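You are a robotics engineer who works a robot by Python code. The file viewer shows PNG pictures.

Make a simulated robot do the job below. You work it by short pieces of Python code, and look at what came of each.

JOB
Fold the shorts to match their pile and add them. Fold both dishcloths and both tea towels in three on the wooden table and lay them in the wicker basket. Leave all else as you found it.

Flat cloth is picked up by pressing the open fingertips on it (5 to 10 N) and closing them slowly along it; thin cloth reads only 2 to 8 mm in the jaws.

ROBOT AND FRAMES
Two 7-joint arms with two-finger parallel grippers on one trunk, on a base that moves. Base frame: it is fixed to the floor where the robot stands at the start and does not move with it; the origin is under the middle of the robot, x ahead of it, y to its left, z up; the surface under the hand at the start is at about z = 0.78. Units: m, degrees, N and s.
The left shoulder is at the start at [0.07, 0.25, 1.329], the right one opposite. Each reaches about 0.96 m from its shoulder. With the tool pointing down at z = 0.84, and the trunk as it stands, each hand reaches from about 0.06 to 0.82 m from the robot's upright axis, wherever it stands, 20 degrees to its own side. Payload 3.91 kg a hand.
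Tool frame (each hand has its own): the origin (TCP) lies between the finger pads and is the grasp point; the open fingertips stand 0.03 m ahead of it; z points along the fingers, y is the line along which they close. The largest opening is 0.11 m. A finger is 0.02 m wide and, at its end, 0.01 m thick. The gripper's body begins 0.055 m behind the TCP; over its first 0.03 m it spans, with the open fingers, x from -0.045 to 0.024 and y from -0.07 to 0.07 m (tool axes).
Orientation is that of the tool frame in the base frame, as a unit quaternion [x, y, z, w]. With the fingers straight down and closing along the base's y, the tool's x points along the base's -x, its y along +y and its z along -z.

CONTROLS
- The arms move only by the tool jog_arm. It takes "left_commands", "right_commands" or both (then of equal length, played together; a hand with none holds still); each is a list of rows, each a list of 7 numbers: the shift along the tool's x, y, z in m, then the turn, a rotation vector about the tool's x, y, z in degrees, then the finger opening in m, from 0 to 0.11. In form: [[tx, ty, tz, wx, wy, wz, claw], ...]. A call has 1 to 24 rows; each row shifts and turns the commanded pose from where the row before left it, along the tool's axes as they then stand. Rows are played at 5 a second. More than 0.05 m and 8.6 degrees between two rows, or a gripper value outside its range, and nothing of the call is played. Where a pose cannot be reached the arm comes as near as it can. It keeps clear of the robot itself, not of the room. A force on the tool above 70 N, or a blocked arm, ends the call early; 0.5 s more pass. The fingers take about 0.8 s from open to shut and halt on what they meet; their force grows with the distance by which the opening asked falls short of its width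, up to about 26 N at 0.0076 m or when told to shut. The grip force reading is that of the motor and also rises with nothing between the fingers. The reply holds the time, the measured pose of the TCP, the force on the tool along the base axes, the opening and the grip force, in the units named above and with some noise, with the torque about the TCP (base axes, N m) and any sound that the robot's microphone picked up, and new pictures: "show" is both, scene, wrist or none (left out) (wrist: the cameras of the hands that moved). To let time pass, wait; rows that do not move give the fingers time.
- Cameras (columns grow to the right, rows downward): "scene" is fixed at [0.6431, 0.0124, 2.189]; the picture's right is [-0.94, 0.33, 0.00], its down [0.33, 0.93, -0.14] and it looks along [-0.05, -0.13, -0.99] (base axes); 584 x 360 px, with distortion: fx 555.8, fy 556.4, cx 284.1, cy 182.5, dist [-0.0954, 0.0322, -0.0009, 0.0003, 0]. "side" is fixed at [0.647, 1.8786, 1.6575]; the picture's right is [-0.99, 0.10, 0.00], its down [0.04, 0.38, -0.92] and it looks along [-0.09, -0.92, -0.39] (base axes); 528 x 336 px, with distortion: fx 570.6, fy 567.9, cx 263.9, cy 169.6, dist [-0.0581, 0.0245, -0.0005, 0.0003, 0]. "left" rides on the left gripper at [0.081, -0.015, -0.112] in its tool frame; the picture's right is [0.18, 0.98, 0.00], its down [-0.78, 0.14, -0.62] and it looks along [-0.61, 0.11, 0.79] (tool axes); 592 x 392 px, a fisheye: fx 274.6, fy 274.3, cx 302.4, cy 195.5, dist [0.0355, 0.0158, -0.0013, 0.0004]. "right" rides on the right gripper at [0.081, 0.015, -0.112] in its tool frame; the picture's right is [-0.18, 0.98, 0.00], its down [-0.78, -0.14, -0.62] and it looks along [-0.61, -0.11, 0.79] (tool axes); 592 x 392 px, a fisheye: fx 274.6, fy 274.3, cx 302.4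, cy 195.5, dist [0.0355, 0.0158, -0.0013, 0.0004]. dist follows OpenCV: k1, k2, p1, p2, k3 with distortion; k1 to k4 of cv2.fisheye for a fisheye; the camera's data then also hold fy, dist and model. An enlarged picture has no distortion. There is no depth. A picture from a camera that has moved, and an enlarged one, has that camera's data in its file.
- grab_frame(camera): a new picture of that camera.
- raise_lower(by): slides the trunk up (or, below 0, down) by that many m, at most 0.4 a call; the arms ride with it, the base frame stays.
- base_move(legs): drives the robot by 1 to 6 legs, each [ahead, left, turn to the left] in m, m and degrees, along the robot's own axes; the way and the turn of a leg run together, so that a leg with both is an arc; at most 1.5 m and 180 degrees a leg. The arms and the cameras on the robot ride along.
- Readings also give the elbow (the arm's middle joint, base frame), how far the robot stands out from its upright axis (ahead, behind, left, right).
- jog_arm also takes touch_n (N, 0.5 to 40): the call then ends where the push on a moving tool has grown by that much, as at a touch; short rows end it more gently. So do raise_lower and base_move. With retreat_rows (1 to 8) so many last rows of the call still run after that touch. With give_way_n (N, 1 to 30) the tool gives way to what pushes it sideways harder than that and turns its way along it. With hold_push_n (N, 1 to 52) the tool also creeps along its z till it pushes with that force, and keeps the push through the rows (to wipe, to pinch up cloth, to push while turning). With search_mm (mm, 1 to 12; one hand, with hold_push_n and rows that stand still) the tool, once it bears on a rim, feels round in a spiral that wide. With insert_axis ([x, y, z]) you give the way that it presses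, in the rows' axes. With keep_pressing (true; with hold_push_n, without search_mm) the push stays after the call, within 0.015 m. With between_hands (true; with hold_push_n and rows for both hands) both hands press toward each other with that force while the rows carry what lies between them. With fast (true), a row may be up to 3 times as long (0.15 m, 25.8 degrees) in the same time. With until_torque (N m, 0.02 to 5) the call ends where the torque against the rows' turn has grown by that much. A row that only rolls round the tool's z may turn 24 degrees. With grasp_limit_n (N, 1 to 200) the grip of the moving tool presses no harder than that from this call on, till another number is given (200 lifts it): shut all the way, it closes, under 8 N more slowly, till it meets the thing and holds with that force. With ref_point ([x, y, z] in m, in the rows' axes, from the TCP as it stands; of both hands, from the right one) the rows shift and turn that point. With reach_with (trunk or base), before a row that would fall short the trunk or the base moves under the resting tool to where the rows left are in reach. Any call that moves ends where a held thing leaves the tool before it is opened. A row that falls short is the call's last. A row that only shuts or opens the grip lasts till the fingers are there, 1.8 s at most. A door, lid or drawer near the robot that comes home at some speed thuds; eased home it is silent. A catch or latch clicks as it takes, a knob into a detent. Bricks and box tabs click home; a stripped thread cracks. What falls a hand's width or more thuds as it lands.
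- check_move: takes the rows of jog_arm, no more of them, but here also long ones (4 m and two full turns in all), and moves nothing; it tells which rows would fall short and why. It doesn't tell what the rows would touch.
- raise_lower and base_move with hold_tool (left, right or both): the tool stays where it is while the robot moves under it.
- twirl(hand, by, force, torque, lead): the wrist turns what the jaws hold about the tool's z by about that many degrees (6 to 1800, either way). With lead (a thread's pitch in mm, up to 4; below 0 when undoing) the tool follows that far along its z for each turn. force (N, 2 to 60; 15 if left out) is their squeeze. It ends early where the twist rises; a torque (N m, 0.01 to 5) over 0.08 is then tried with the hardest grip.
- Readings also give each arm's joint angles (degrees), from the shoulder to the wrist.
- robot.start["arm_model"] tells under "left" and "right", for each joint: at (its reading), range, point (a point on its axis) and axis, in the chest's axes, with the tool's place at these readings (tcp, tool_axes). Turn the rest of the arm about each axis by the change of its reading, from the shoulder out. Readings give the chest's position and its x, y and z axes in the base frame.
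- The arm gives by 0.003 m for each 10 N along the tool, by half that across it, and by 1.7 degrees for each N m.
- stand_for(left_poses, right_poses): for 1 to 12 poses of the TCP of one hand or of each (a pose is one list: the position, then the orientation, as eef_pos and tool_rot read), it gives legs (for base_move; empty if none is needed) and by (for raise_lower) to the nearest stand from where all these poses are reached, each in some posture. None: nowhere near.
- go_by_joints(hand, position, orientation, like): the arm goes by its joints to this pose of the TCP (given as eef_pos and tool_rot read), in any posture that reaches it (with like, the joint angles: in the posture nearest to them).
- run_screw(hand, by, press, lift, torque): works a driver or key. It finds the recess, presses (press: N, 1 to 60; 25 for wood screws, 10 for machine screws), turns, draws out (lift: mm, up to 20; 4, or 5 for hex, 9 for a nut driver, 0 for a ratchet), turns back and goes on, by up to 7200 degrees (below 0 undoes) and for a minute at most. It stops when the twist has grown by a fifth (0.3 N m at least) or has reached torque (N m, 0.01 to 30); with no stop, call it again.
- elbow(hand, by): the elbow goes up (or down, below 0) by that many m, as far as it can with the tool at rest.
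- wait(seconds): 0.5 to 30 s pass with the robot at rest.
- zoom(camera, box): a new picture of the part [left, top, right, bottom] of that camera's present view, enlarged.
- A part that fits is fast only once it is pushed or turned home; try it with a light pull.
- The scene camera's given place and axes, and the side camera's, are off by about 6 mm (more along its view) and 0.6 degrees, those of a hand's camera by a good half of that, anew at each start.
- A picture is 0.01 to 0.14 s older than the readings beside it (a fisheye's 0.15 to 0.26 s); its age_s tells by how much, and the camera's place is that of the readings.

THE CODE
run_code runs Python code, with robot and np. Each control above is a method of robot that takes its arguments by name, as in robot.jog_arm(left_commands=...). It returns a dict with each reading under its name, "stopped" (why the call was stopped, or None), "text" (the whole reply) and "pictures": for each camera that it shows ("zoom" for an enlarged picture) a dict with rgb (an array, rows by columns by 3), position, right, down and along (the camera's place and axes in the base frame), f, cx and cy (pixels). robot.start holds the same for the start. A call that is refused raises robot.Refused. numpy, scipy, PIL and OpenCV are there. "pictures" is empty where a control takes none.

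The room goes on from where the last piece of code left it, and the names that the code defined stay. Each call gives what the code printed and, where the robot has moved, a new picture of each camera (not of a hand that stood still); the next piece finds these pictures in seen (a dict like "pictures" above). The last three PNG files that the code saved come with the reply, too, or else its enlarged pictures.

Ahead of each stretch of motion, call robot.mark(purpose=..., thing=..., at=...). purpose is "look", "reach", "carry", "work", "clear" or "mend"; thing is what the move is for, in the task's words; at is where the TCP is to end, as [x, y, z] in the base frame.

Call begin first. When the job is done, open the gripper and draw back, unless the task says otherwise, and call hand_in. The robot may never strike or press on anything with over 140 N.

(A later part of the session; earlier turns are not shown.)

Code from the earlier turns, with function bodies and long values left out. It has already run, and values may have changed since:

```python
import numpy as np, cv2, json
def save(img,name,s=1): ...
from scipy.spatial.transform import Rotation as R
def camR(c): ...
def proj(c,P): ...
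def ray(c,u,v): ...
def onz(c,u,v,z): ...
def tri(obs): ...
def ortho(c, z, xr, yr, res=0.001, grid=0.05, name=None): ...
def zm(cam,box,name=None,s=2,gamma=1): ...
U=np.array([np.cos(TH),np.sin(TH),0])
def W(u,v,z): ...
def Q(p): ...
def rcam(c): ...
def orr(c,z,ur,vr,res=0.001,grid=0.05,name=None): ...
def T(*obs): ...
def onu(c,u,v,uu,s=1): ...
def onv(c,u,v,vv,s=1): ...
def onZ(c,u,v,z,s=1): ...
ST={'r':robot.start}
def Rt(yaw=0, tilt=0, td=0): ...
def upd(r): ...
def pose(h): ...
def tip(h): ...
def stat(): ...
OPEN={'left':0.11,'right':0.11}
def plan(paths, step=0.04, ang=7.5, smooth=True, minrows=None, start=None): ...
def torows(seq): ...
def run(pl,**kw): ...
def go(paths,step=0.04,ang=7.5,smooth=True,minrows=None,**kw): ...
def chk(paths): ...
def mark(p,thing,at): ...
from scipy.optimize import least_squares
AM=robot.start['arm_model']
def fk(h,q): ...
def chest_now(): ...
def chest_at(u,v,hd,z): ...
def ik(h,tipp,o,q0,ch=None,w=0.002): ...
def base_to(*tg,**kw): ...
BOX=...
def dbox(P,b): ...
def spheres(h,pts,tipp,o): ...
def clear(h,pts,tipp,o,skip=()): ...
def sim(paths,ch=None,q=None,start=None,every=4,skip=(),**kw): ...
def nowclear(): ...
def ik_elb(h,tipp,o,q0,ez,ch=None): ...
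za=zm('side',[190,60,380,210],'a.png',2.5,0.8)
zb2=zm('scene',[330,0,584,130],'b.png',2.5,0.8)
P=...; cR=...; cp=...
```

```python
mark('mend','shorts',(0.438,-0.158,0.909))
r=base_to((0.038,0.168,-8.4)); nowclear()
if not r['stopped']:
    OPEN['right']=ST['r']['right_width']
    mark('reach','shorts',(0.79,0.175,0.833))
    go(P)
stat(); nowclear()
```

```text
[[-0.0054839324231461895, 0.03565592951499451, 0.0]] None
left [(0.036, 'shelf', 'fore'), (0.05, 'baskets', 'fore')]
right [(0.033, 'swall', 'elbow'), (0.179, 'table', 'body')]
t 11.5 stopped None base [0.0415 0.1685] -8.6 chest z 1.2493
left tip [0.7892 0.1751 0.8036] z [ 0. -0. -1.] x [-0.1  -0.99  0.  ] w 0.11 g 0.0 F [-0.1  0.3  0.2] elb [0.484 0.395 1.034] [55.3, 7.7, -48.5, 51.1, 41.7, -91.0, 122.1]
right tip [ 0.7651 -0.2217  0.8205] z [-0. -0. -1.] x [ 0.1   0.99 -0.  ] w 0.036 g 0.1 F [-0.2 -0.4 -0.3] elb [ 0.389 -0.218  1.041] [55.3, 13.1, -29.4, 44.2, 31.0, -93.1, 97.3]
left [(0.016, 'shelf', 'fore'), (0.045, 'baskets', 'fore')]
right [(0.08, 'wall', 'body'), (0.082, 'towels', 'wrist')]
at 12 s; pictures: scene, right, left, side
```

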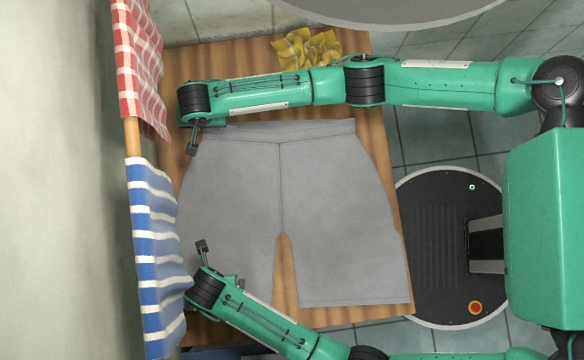

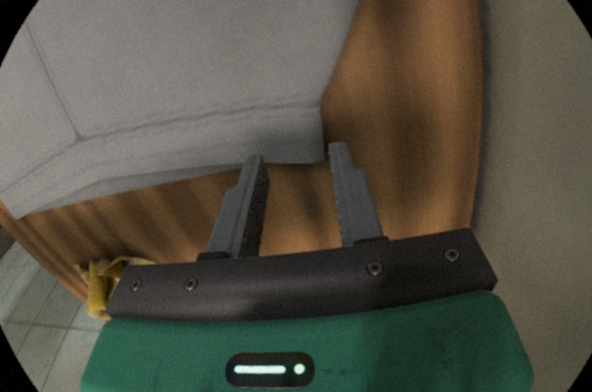

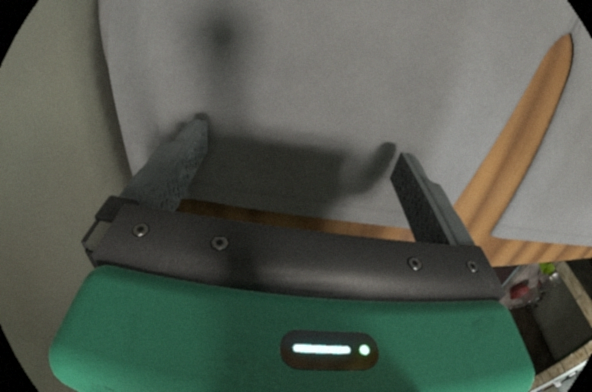

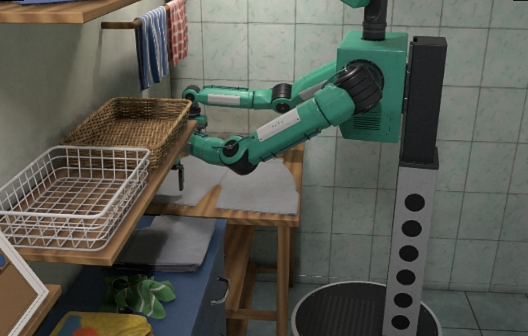

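```python
def rows_for(h,deltas,ws):
    # room-frame shifts -> tool rows (no turn)
    o=pose(h)[1]; return [[*map(float,o.inv().apply(d)),0,0,0,float(w)] for d,w in zip(deltas,ws)]
def jog(rows,**kw):
    r=upd(robot.jog_arm(**{h+'_commands':rr for h,rr in rows.items()},**kw))
    for h,rr in rows.items(): OPEN[h]=rr[-1][6]
    if r['stopped']: print('STOPPED',r['stopped'])
    return r
mark('work','shorts',(0.72,0.175,0.815))
r=jog({'left':rows_for('left',[(0,0,-0.008)]*4,[0.11]*4)},touch_n=5); stat()
ya=np.array([np.cos(np.radians(-6)),np.sin(np.radians(-6)),0])
ws=[0.11]+list(np.linspace(0.11,0.03,9)[1:])
ds=[(0,0,0)]+[-ya*0.005]*8
r=jog({'left':rows_for('left',ds,ws)},hold_push_n=6); stat(); print(r['text'][-300:]); nowclear()
```

```text
STOPPED stopped in row 4 (left hand): the force on the tool changed by as much as was asked; the commanded pose now lies on the row's line, as far along as the tool got
t 13.3 stopped stopped in row 4 (left hand): the force on the tool changed by as much as was asked; the commanded pose now lies on the row's line, as far along as the tool got base [0.0415 0.1685] -8.6 chest z 1.2493
left tip [0.79   0.1746 0.78  ] z [-0. -0. -1.] x [-0.1  -0.99  0.  ] w 0.11 g 0.0 F [-0.2 -0.2  1.7] elb [0.482 0.386 1.029] [54.6, 6.5, -48.5, 47.4, 40.9, -88.1, 120.7]
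right tip [ 0.7643 -0.2212  0.821 ] z [-0. -0. -1.] x [ 0.1   0.99 -0.  ] w 0.036 g 0.0 F [-0.1 -0.2 -0.2] elb [ 0.389 -0.218  1.04 ] [55.2, 13.1, -29.4, 44.4, 31.0, -93.2, 97.4]
t 15.6 stopped None base [0.0415 0.1685] -8.6 chest z 1.2493
left tip [0.7498 0.1796 0.7797] z [ 0.01 -0.   -1.  ] x [-0.11 -0.99  0.  ] w 0.0279 g 0.5 F [ 1.6 -0.8  4.7] elb [0.461 0.42  1.   ] [49.0, 10.8, -48.2, 61.1, 39.9, -92.3, 125.9]
right tip [ 0.7643 -0.2213  0.8209] z [-0. -0. -1.] x [ 0.1   0.99 -0.  ] w 0.036 g 0.1 F [-0.2 -0.5 -0.4] elb [ 0.389 -0.218  1.041] [55.2, 13.1, -29.4, 44.3, 31.0, -93.1, 97.4]
 tool's z of: [310.0, -70.0]
trunk travel left (down, up): [-0.685, 0.255]
robot x, y, heading: [0.0732, 0.1574, -19.7]
stands out: [0.83, 0.29, 0.4, 0.41]
chest position: [0.078, 0.1554, 1.2493]
chest axes: [[0.942, -0.3355, -0.0045], [0.3355, 0.942, 0.0004], [0.0041, -0.0019, 1.0]]
stops so far: 2
left [(0.045, 'shelf', 'fore'), (0.075, 'baskets', 'fore')]
right [(0.081, 'wall', 'body'), (0.083, 'towels', 'wrist')]
at 16 s; pictures: scene, left, side
```

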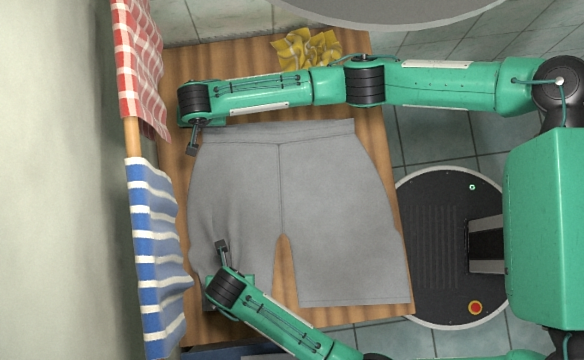

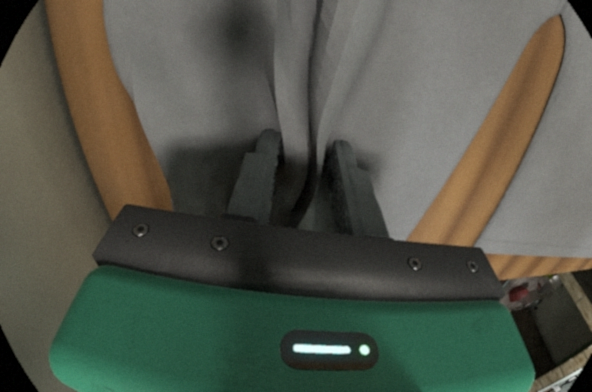

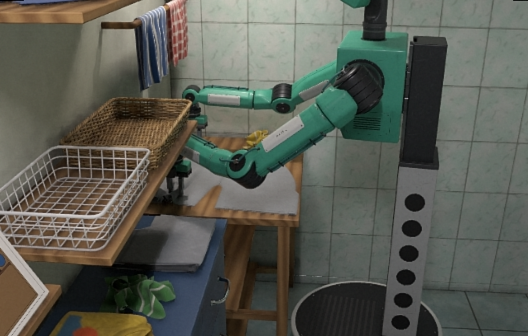

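```python
print(r['text'])
zs=zm('scene',[150,90,430,330])
orr(zs,0.785,(0.28,0.98),(-0.35,0.38),res=0.0007,name='a.png');
orr(seen['left'],0.782,(0.6,0.98),(-0.05,0.33),res=0.0005,name='b.png');
fr=robot.grab_frame(camera='right')['pictures']['right']
orr(fr,0.782,(0.6,0.95),(-0.35,0.0),res=0.0005,name='c.png');
```

```text
clock: 15.6
left_eef_pos: [0.7702, 0.032, 0.8097]
left_tool_rot: [-0.594, 0.805, -0.003, 0.001]
left_ft_force: [1.4, -1.1, 4.7]
left_wrist_torque: [-0.03, 0.0, 0.01]
left_width: 0.0279
left_gripper_force: 0.5
left_joint angles: [49.0, 10.8, -48.2, 61.1, 39.9, -92.3, 125.9]
left_elbow: [0.5329, 0.323, 0.9998]
right_eef_pos: [0.7074, -0.3643, 0.8509]
right_tool_rot: [0.804, 0.594, -0.001, 0.0]
right_ft_force: [-0.3, -0.4, -0.4]
right_wrist_torque: [0.05, -0.04, 0.0]
right_width: 0.036
right_gripper_force: 0.1
right_joint angles: [55.2, 13.1, -29.4, 44.3, 31.0, -93.1, 97.4]
right_elbow: [0.34, -0.2891, 1.041]
left joints allow a turn about the tool's z of: [310.0, -70.0]
trunk travel left (down, up): [-0.685, 0.255]
robot x, y, heading: [0.0732, 0.1574, -19.7]
stands out: [0.83, 0.29, 0.4, 0.41]
chest position: [0.078, 0.1554, 1.2493]
chest axes: [[0.942, -0.3355, -0.0045], [0.3355, 0.942, 0.0004], [0.0041, -0.0019, 1.0]]
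stops so far: 2
at 16 s; pictures: a.png, b.png, c.png
```

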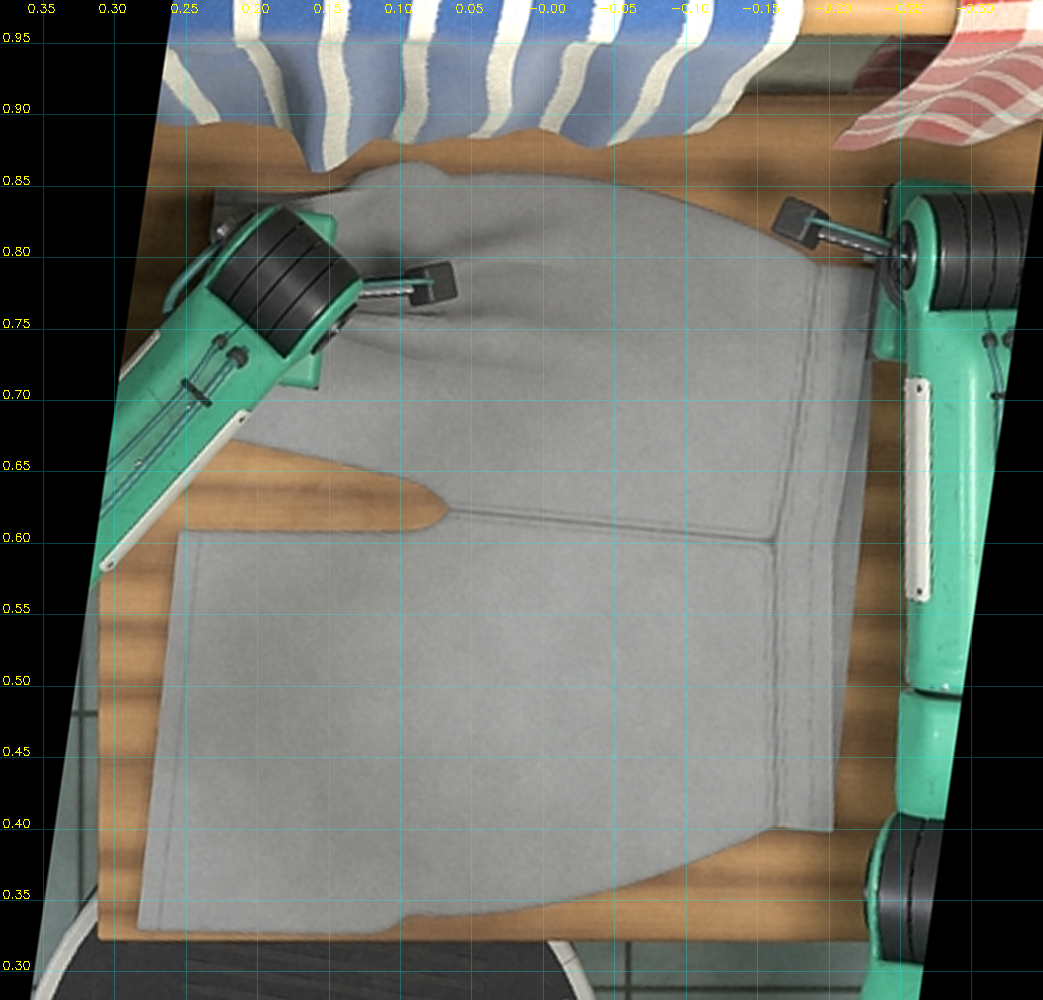

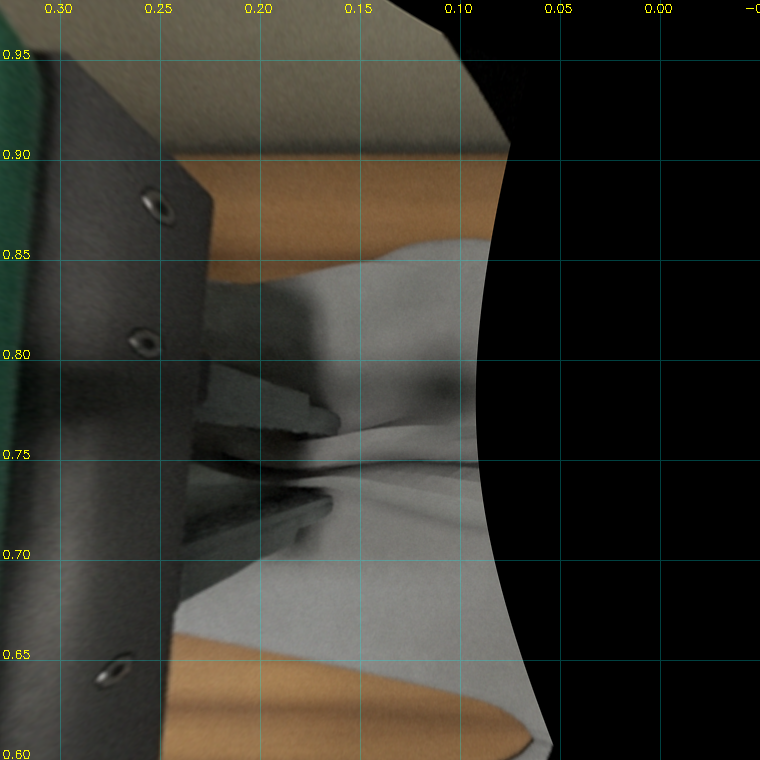

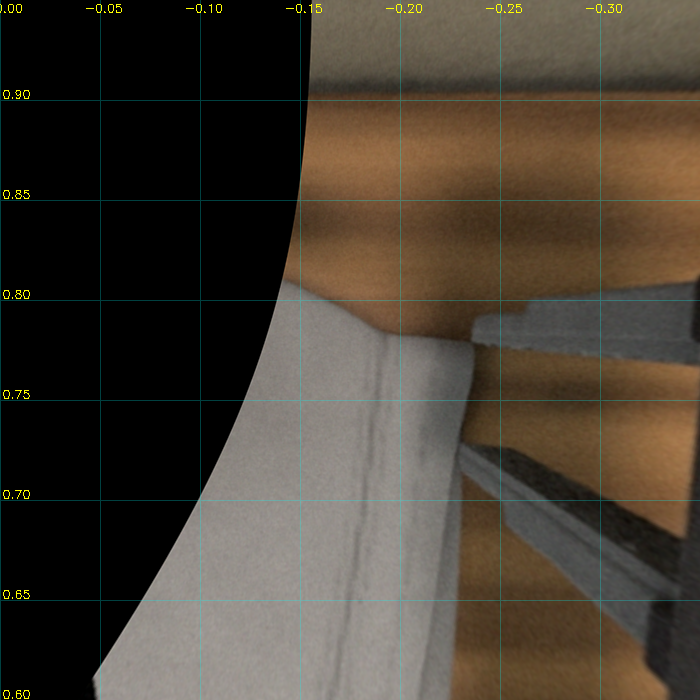

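```python
SOFF=-0.011*U
def fix(c):
    c=dict(c)
    if c['position'][2]>2.1: c['position']=np.array(c['position'])+SOFF
    return c
def zm(cam,box,name=None,s=2,gamma=1):
    z=fix(robot.zoom(camera=cam,box=[int(b) for b in box])['pictures']['zoom'])
    if name: save(255*(z['rgb']/255.)**gamma,name,s)
    return z
BOX.update({'shelf':((0.62,0.93),(0.322,1.14),(1.092,1.122)),'wall':((0.905,1.2),(-1,2),(0,3)),'table':((0.31,0.92),(-0.465,0.312),(0.74,0.78)),'cab':((0.54,0.92),(0.327,1.2),(0,0.78)),'handles':((0.495,0.55),(0.4,1.1),(0.1,0.73)),'baskets':((0.62,0.9),(0.335,1.12),(1.12,1.195)),'upshelf':((0.615,0.93),(0.315,1.14),(1.52,1.56))})
LIM={'m':20,'k':0.5}
def ik(h,tipp,o,q0,ch=None,w=0.002):
    cp,cR=ch or chest_now(); tcp=np.array(tipp)-o.apply([0,0,0.03])
    pt=cR.T@(tcp-cp); Rg=cR.T@o.as_matrix(); rg=np.array(AM[h]['range']); q0=np.clip(np.array(q0,float),rg[:,0]+0.01,rg[:,1]-0.01)
    qd=q0+LIM['k']*(np.maximum(0,rg[:,0]+LIM['m']-q0)-np.maximum(0,q0-rg[:,1]+LIM['m']))
    def f(q):
        p,Rm,_=fk(h,q); return np.concatenate([(p-pt)*100,R.from_matrix(Rg.T@Rm).as_rotvec()*30,(q-qd)*w])
    s=least_squares(f,q0,bounds=(rg[:,0],rg[:,1]),xtol=1e-6,ftol=1e-6)
    e=f(s.x); pts=fk(h,s.x)[2]@cR.T+cp
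    return s.x,np.linalg.norm(e[:3])/100+np.linalg.norm(e[3:6])/30*0.1,pts
q0={'left':[42.5,24.1,-47.8,106.2,50.3,-114.6,62.4],'right':[21.2,42.2,-30.9,123.9,51.3,-112.5,46.1]}
st={'left':((0.59,0.212,0.903),Rt(-3),0.11),'right':((0.441,-0.157,0.879),Rt(-6),0.11)}
for m,k in ((10,0.5),(20,0.3),(20,0.6),(30,0.2)):
    LIM.update(m=m,k=k); pl=plan(P,start=st); o_=[]
    for h,s in pl.items():
        qq=q0[h]; mn=9
        for p,o,w in s: qq,e,pts=ik(h,p+o.apply([0,0,0.03]),o,qq); mn=min(mn,pts[3][1])
        o_.append((np.round(qq,0),round(mn,3)))
    print(m,k,o_)
print('real [55.3, 7.7, -48.5, 51.1, 41.7, -91.0, 122.1] [55.3, 13.1, -29.4, 44.2, 31.0, -93.1, 97.3]')
```

```text
10 0.5 [(array([ 53.,   4., -39.,  49.,  32., -93., 118.]), np.float64(0.372)), (array([ 55.,  11., -25.,  42.,  27., -93.,  95.]), np.float64(-0.369))]
20 0.3 [(array([ 54.,   6., -44.,  49.,  37., -92., 120.]), np.float64(0.381)), (array([ 56.,  12., -29.,  42.,  30., -92.,  96.]), np.float64(-0.37))]
20 0.6 [(array([ 57.,   7., -51.,  49.,  44., -90., 122.]), np.float64(0.391)), (array([ 57.,  14., -32.,  42.,  34., -91.,  98.]), np.float64(-0.374))]
30 0.2 [(array([ 55.,   6., -46.,  49.,  39., -91., 120.]), np.float64(0.384)), (array([ 56.,  13., -32.,  42.,  33., -92.,  97.]), np.float64(-0.37))]
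real [55.3, 7.7, -48.5, 51.1, 41.7, -91.0, 122.1] [55.3, 13.1, -29.4, 44.2, 31.0, -93.1, 97.3]
at 16 s; pictures: none, as the robot has not moved
```

```python
LIM.update(m=20,k=0.45)
mark('work','shorts',(0.72,0.182,0.81))
r=jog({'left':rows_for('left',[-ya*0.015]*2,[0.03,0.03])})
r=upd(robot.elbow(hand='left',by=-0.04)); stat(); nowclear()
P={'left':[((0.72,0.183,0.822),Rt(84),0.04),((0.755,0.195,0.828),Rt(84),0.04),((0.785,0.207,0.808),Rt(84),0.036)]}
sim(P,every=1,step=0.025);
```

```text
t 18.5 stopped None base [0.0415 0.1685] -8.6 chest z 1.2494
left tip [0.7197 0.1823 0.7801] z [ 0. -0. -1.] x [-0.1  -0.99  0.  ] w 0.0281 g 1.0 F [0.1 0.  7.2] elb [0.412 0.39  0.95 ] [38.9, 4.9, -30.7, 69.0, 22.6, -100.7, 119.4]
right tip [ 0.764  -0.2215  0.821 ] z [-0. -0. -1.] x [ 0.1   0.99 -0.  ] w 0.036 g 0.1 F [-0.4  0.  -0.4] elb [ 0.39  -0.218  1.041] [55.3, 13.1, -29.4, 44.1, 31.0, -93.1, 97.3]
left [(0.075, 'shelf', 'fore'), (0.084, 'table', 'body')]
right [(0.068, 'wall', 'body'), (0.082, 'towels', 'wrist')]
l 0 [0.72 0.18 0.78] e0.000 elb [0.41 0.39 0.95] [  39    5  -31   68   23 -100  119] (0.076, 'shelf', 'fore')
l 1 [0.72 0.18 0.81] e0.000 elb [0.42 0.39 0.96] [  40    5  -31   71   24 -104  120] (0.059, 'shelf', 'fore')
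l 2 [0.72 0.18 0.82] e0.000 elb [0.42 0.39 0.96] [  41    5  -31   72   24 -106  121] (0.05, 'shelf', 'fore')
l 3 [0.73 0.19 0.83] e0.000 elb [0.43 0.39 0.97] [  43    6  -31   69   25 -105  120] (0.041, 'shelf', 'fore')
l 4 [0.76 0.2  0.83] e0.000 elb [0.45 0.39 0.98] [  46    6  -31   64   26 -103  118] (0.031, 'shelf', 'fore')
l 5 [0.77 0.2  0.82] e0.000 elb [0.46 0.39 0.99] [  48    6  -31   60   26 -100  116] (0.029, 'shelf', 'fore')
l 6 [0.78 0.21 0.81] e0.000 elb [0.46 0.39 1.  ] [ 49   5 -31  55  27 -97 114] (0.03, 'shelf', 'fore')
left worst (0.029, 'shelf', 'fore', 5)
at 19 s; pictures: scene, left, side
```

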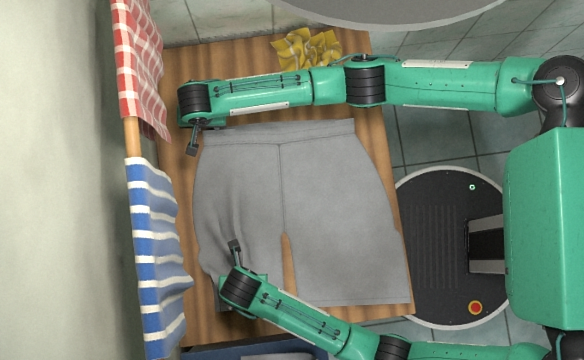

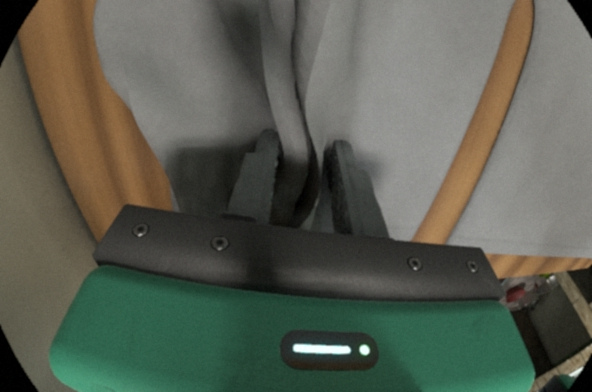

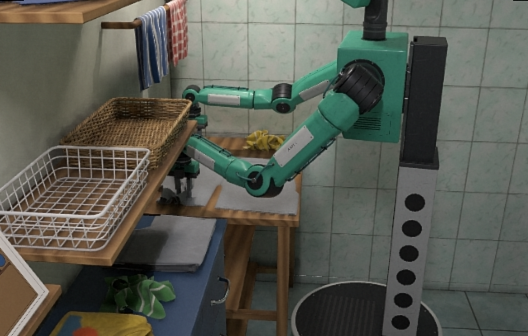

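```python
mark('reach','shorts',(0.785,0.207,0.838))
P={'left':[((0.72,0.183,0.825),Rt(84),0.042),((0.755,0.195,0.832),Rt(84),0.04),((0.785,0.207,0.81),Rt(84),0.036)]}
go(P,step=0.025); stat(); nowclear()
def grab(c): return fix(robot.grab_frame(camera=c)['pictures'][c])
fl=grab('left')
orr(fl,0.781,(0.6,0.95),(0.0,0.35),res=0.0004,name='b.png');
zs=zm('scene',[150,90,430,330])
orr(zs,0.785,(0.28,0.98),(-0.35,0.38),res=0.0007,name='a.png');
```

```text
t 20.4 stopped None base [0.0415 0.1685] -8.6 chest z 1.2494
left tip [0.7858 0.2075 0.8071] z [-0.  0. -1.] x [-0.1  -0.99 -0.  ] w 0.0351 g 0.1 F [-0.1  0.3  0.2] elb [0.455 0.38  0.995] [47.9, 4.3, -28.0, 55.7, 23.5, -98.4, 113.0]
right tip [ 0.7642 -0.2214  0.8209] z [-0. -0. -1.] x [ 0.1   0.99 -0.  ] w 0.036 g 0.0 F [-0.4 -0.2 -0.4] elb [ 0.389 -0.219  1.04 ] [55.2, 13.2, -29.4, 44.4, 31.0, -93.2, 97.4]
left [(0.033, 'shelf', 'fore'), (0.044, 'wall', 'body')]
right [(0.068, 'wall', 'body'), (0.082, 'towels', 'wrist')]
at 20 s; pictures: scene, left, side, b.png, a.png
```

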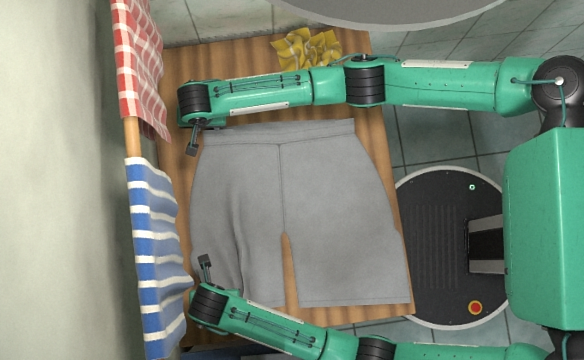

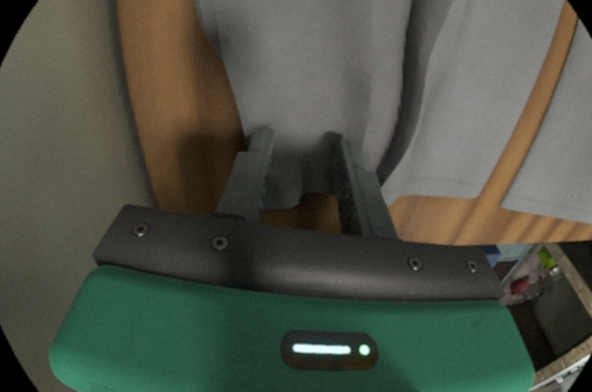

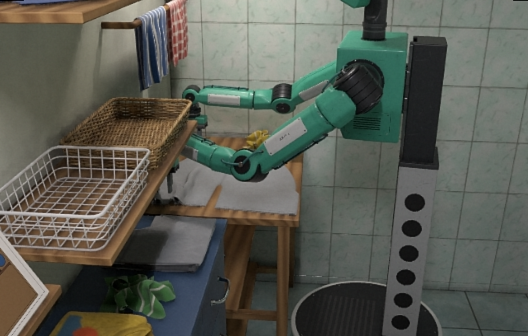

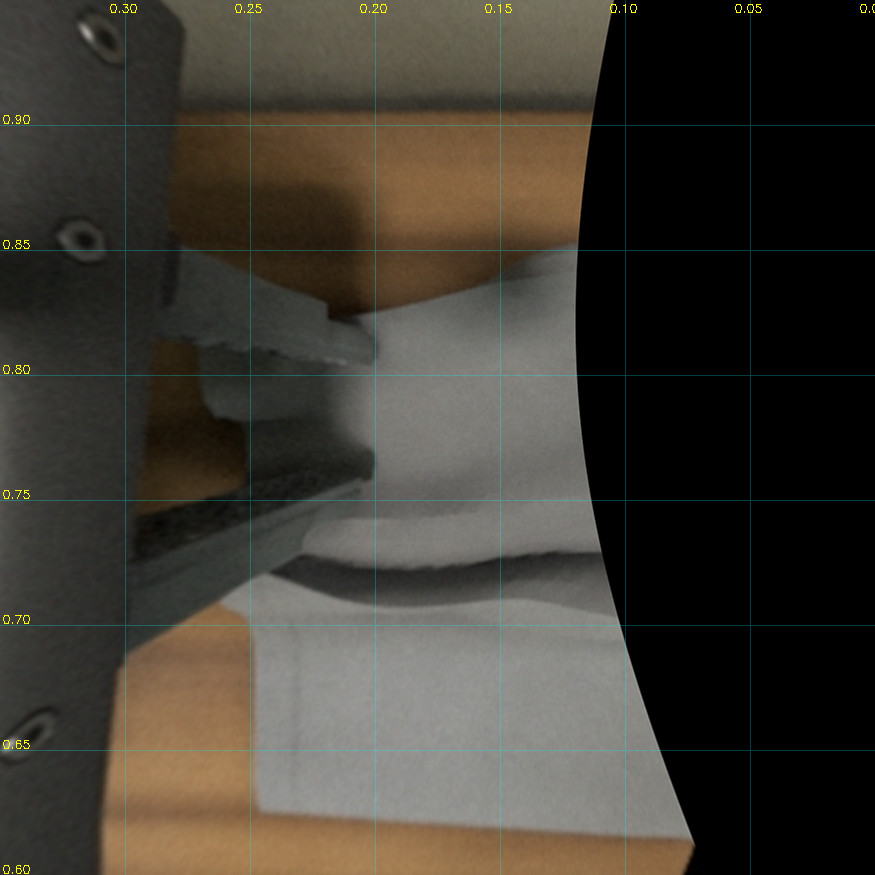

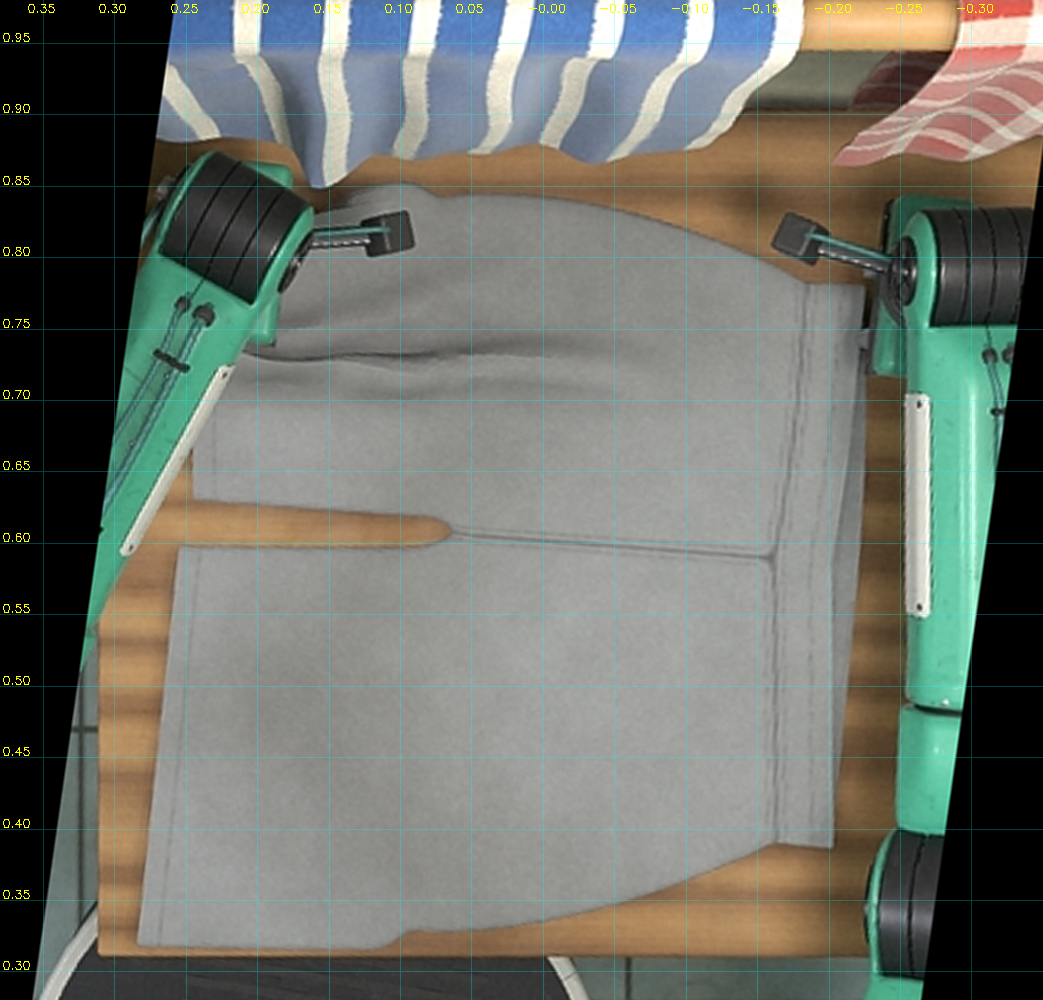

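```python
def pinch(sh,w0,n=4,push=7,pre=3):
    # sh: {hand: total room shift while closing}
    rows={}
    for h,s in sh.items():
        w=w0[h] if isinstance(w0,dict) else w0
        ws=[w]*pre+list(np.linspace(w,0,n+1)[1:])+[0,0]
        rows[h]=rows_for(h,[(0,0,0)]*pre+[np.array(s,float)/n]*n+[(0,0,0)]*2,ws)
    return jog(rows,hold_push_n=push)
mark('reach','shorts',(0.785,0.228,0.81))
go({'left':[((0.785,0.227,0.795),None,0.036),((0.785,0.228,0.784),None,0.036)],'right':[((0.752,-0.209,0.798),None,0.036),((0.751,-0.208,0.785),None,0.036)]},step=0.015)
mark('work','shorts',(0.77,0.229,0.81))
r=pinch({'left':-ya*0.016,'right':-ya*0.016},0.036); stat()
```

```text
t 23.6 stopped None base [0.0415 0.1685] -8.6 chest z 1.2496
left tip [0.7694 0.2287 0.7803] z [ 0. -0. -1.] x [-0.1  -0.99  0.  ] w 0.0024 g 20.8 F [ 0.5 -0.3  7.8] elb [0.437 0.398 0.973] [43.5, 6.4, -27.4, 59.6, 23.1, -97.2, 112.4]
right tip [ 0.7371 -0.2057  0.7803] z [ 0.01  0.   -1.  ] x [0.1  0.99 0.  ] w 0.0078 g 25.2 F [2.1 0.  6.1] elb [ 0.361 -0.221  1.004] [48.4, 14.0, -28.9, 51.1, 30.2, -91.8, 99.6]
at 24 s; pictures: scene, right, left, side
```

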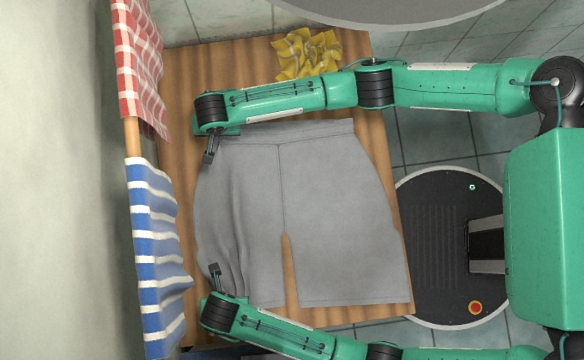

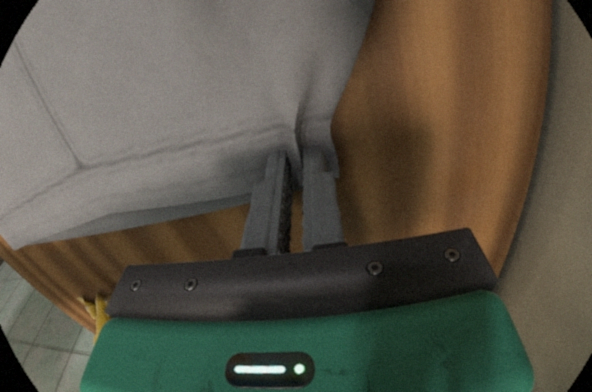

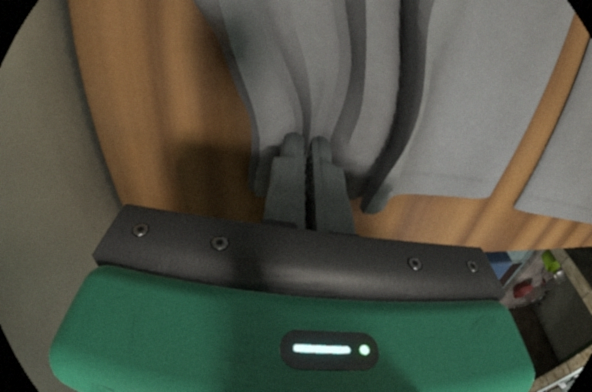

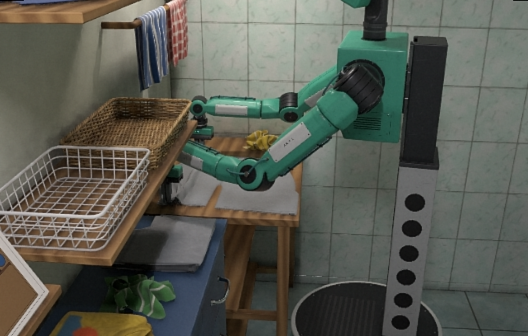

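```python
P={'left':[((0.725,0.218,0.835),Rt(84,14),0),((0.62,0.222,0.95),Rt(84,28),0),((0.50,0.238,0.935),Rt(84,32),0),((0.41,0.251,0.865),Rt(84,38),0),((0.375,0.256,0.815),Rt(84,42),0)],
   'right':[((0.70,-0.206,0.84),Rt(-96,16),0),((0.605,-0.202,0.898),Rt(-96,32),0),((0.525,-0.197,0.888),Rt(-96,38),0),((0.465,-0.192,0.845),Rt(-96,42),0),((0.44,-0.19,0.815),Rt(-96,42),0)]}
sim(P,every=2,step=0.03); print(chk(P)['text'])
```

```text
l 0 [0.77 0.23 0.78] e0.000 elb [0.44 0.4  0.98] [ 44   6 -28  58  23 -97 112] (0.052, 'shelf', 'fore')
l 2 [0.74 0.22 0.82] e0.000 elb [0.41 0.42 0.94] [ 37   9 -29  78  19 -99 118] (0.043, 'shelf', 'fore')
l 4 [0.71 0.22 0.86] e0.000 elb [0.39 0.44 0.93] [  33   11  -30   92   16 -102  122] (0.031, 'shelf', 'fore')
l 6 [0.68 0.22 0.91] e0.000 elb [0.38 0.45 0.93] [  32   13  -31  104   15 -108  126] (0.036, 'shelf', 'fore')
l 8 [0.64 0.22 0.94] e0.000 elb [0.37 0.47 0.92] [  31   15  -33  115   13 -112  129] (0.062, 'shelf', 'body')
l 10 [0.6  0.22 0.95] e0.000 elb [0.35 0.48 0.91] [  27   17  -36  123   11 -114  133] (0.063, 'shelf', 'body')
l 12 [0.55 0.23 0.94] e0.000 elb [0.34 0.51 0.92] [  25   22  -42  131   11 -115  140] (0.083, 'shelf', 'body')
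l 14 [0.5  0.24 0.94] e0.000 elb [0.34 0.55 0.93] [  26   28  -52  138   11 -115  151] (0.122, 'shelf', 'body')
l 16 [0.45 0.25 0.91] e0.000 elb [0.3  0.58 0.92] [  20   31  -60  142   -1 -112  155] (0.155, 'table', 'body')
l 18 [0.41 0.25 0.86] e0.000 elb [0.25 0.6  0.92] [  11   34  -67  142  -15 -106  158] (0.109, 'table', 'body')
l 20 [0.38 0.25 0.83] e0.000 elb [0.21 0.61 0.91] [   4   35  -70  139  -25 -100  161] (0.078, 'table', 'body')
l 21 [0.38 0.26 0.82] e0.000 elb [0.19 0.62 0.91] [  1  36 -71 137 -29 -97 162] (0.067, 'table', 'body')
left worst (0.029, 'shelf', 'fore', 5)
r 0 [ 0.74 -0.21  0.78] e0.000 elb [ 0.37 -0.22  1.01] [ 49  14 -29  49  30 -91  99] (0.084, 'table', 'body')
r 2 [ 0.71 -0.21  0.82] e0.000 elb [ 0.31 -0.25  0.97] [ 40  20 -26  73  30 -93 105] (0.113, 'table', 'body')
r 4 [ 0.69 -0.21  0.85] e0.000 elb [ 0.27 -0.27  0.95] [ 33  24 -23  87  30 -92 108] (0.111, 'table', 'elbow')
r 6 [ 0.65 -0.2   0.88] e0.000 elb [ 0.23 -0.29  0.94] [ 28  27 -20  99  30 -92 110] (0.111, 'swall', 'elbow')
r 8 [ 0.62 -0.2   0.9 ] e0.000 elb [ 0.19 -0.3   0.93] [ 22  29 -18 109  29 -90 113] (0.1, 'swall', 'elbow')
r 10 [ 0.59 -0.2   0.9 ] e0.000 elb [ 0.15 -0.31  0.92] [ 15  31 -15 116  28 -86 114] (0.093, 'swall', 'elbow')
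r 12 [ 0.56 -0.2   0.89] e0.000 elb [ 0.11 -0.31  0.92] [  9  33 -13 122  26 -84 115] (0.088, 'swall', 'elbow')
r 14 [ 0.52 -0.2   0.89] e0.000 elb [ 0.07 -0.31  0.92] [  1  34 -11 127  25 -80 116] (0.086, 'swall', 'elbow')
r 16 [ 0.49 -0.19  0.87] e0.000 elb [ 0.02 -0.31  0.92] [ -7  35  -9 130  22 -74 116] (0.089, 'swall', 'elbow')
r 18 [ 0.46 -0.19  0.84] e0.000 elb [-0.03 -0.3   0.93] [-15  35  -7 131  18 -66 116] (0.08, 'table', 'body')
r 20 [ 0.45 -0.19  0.82] e0.000 elb [-0.05 -0.3   0.93] [-20  34  -7 130  16 -62 116] (0.06, 'table', 'body')
r 21 [ 0.44 -0.19  0.82] e0.000 elb [-0.06 -0.29  0.93] [-21  34  -7 130  15 -60 116] (0.05, 'table', 'body')
right worst (0.05, 'table', 'body', 21)
every row is in reach
at 24 s; pictures: scene, side
```

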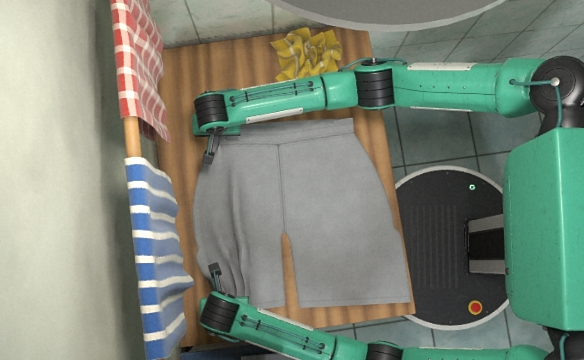

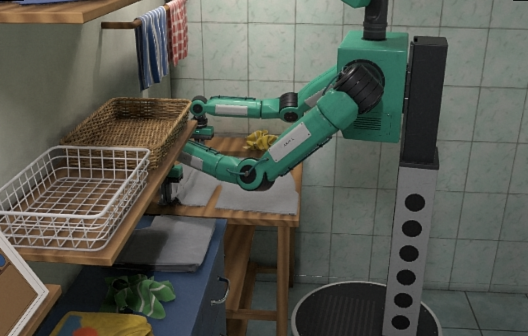

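```python
mark('work','shorts',(0.355,0.256,0.837))
go(P,step=0.03); stat(); nowclear()
zs=zm('scene',[200,90,450,330])
orr(zs,0.787,(0.25,0.8),(-0.35,0.38),res=0.0007,name='a.png');
zm('side',[170,120,330,230],'b.png',2,0.8);
```

```text
t 28.4 stopped None base [0.0415 0.1685] -8.6 chest z 1.25
left tip [0.3736 0.2573 0.813 ] z [ 0.67 -0.   -0.75] x [-0.08 -0.99 -0.07] w 0.0025 g 21.1 F [-0.1 -2.  -0.4] elb [0.114 0.603 0.904] [-11.9, 30.9, -57.5, 137.2, -33.6, -89.4, 151.1]
right tip [ 0.4366 -0.1889  0.8137] z [ 0.66 -0.   -0.75] x [0.08 0.99 0.06] w 0.0048 g 16.4 F [ 0.4  1.1 -0.4] elb [-0.059 -0.301  0.938] [-21.2, 35.5, -8.2, 130.3, 14.4, -60.5, 118.2]
left [(0.066, 'table', 'body'), (0.225, 'cab', 'body')]
right [(0.05, 'table', 'body'), (0.097, 'swall', 'elbow')]
at 29 s; pictures: scene, right, left, side, a.png, b.png
```

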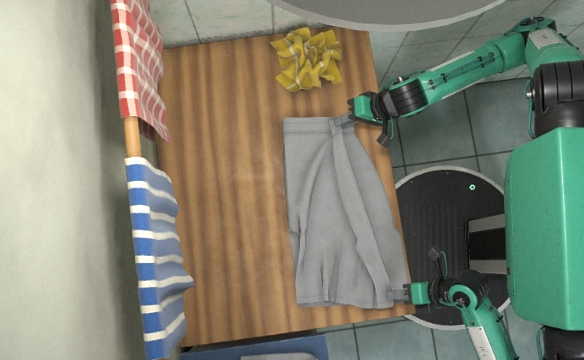

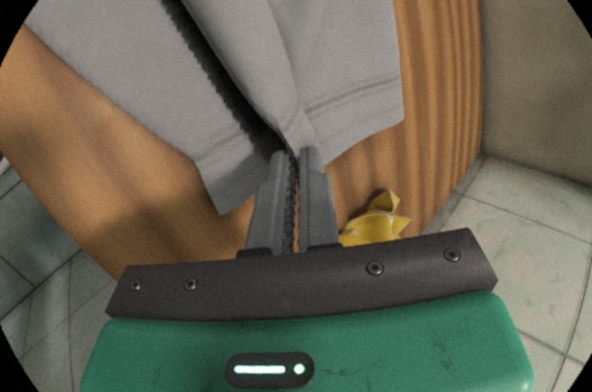

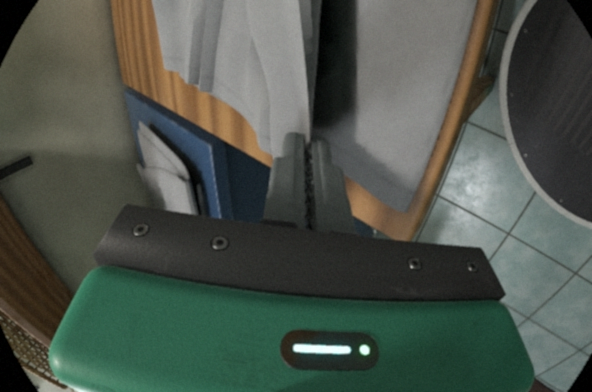

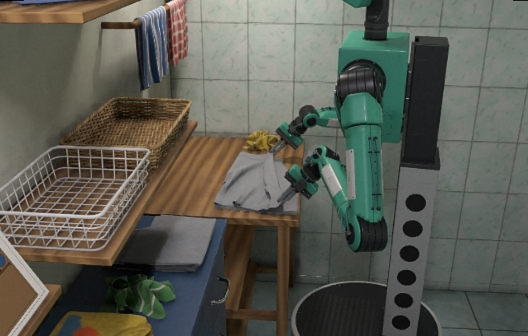

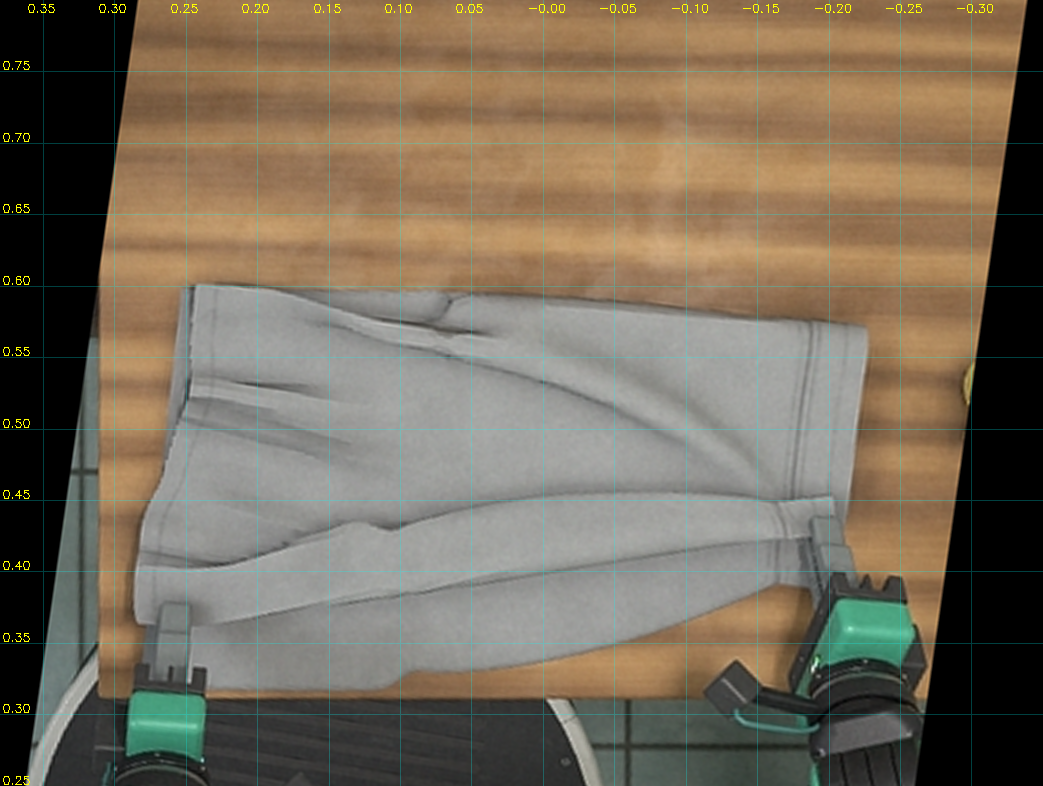

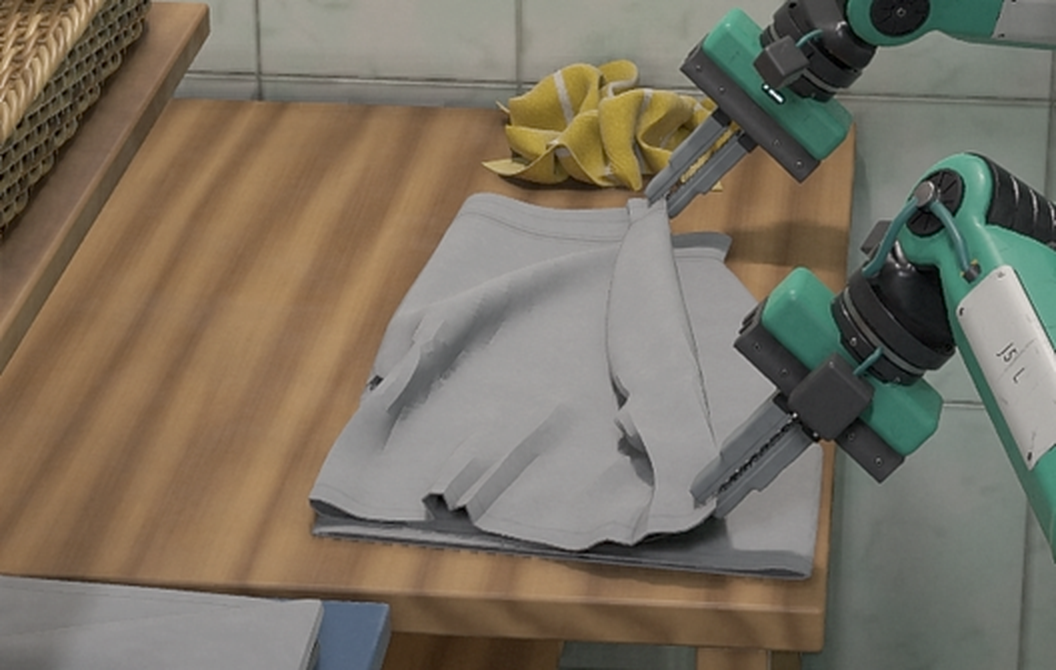

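```python
mark('clear','shorts',(0.28,0.255,0.87))
P={'left':[((0.368,0.254,0.798),None,0),((0.366,0.254,0.802),None,0.022),((0.335,0.255,0.806),None,0.03),((0.305,0.255,0.835),None,0.03)],
   'right':[((0.438,-0.187,0.798),None,0),((0.436,-0.187,0.802),None,0.022),((0.405,-0.186,0.806),None,0.03),((0.375,-0.185,0.835),None,0.03)]}
sim(P,every=20,step=0.02)
go(P,step=0.02,minrows=[1,2,2,2]); stat(); nowclear()
zs=zm('scene',[200,90,450,330])
orr(zs,0.787,(0.25,0.8),(-0.35,0.38),res=0.0007,name='a.png');
zm('side',[170,120,330,230],'b.png',2,0.8);
```

```text
l 0 [0.37 0.26 0.81] e0.000 elb [0.11 0.6  0.9 ] [-12  31 -57 137 -33 -89 151] (0.066, 'table', 'body')
l 7 [0.3  0.26 0.84] e0.000 elb [0.06 0.6  0.91] [-19  30 -64 141 -45 -92 151] (0.131, 'table', 'body')
left worst (0.059, 'table', 'body', 1)
r 0 [ 0.44 -0.19  0.81] e0.000 elb [-0.06 -0.3   0.94] [-21  35  -8 130  15 -61 118] (0.05, 'table', 'body')
r 7 [ 0.38 -0.19  0.84] e0.000 elb [-0.12 -0.3   0.97] [-33  37  -3 139  13 -59 120] (0.084, 'table', 'body')
right worst (0.035, 'table', 'body', 1)
t 31.1 stopped None base [0.0415 0.1685] -8.6 chest z 1.2491
left tip [0.3056 0.2546 0.8348] z [ 0.67 -0.   -0.74] x [-0.08 -0.99 -0.07] w 0.03 g 0.0 F [-0.6 -0.7  0. ] elb [0.068 0.603 0.911] [-19.0, 30.0, -64.9, 141.6, -46.0, -93.0, 151.9]
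right tip [ 0.3751 -0.1851  0.8344] z [ 0.66 -0.01 -0.75] x [0.08 0.99 0.06] w 0.0302 g 0.1 F [ 0.7  0.  -0.4] elb [-0.121 -0.304  0.973] [-33.7, 37.2, -2.8, 139.0, 12.3, -58.3, 120.4]
left [(0.13, 'table', 'body'), (0.292, 'cab', 'body')]
right [(0.083, 'table', 'body'), (0.095, 'swall', 'elbow')]
at 31 s; pictures: scene, right, left, side, a.png, b.png
```

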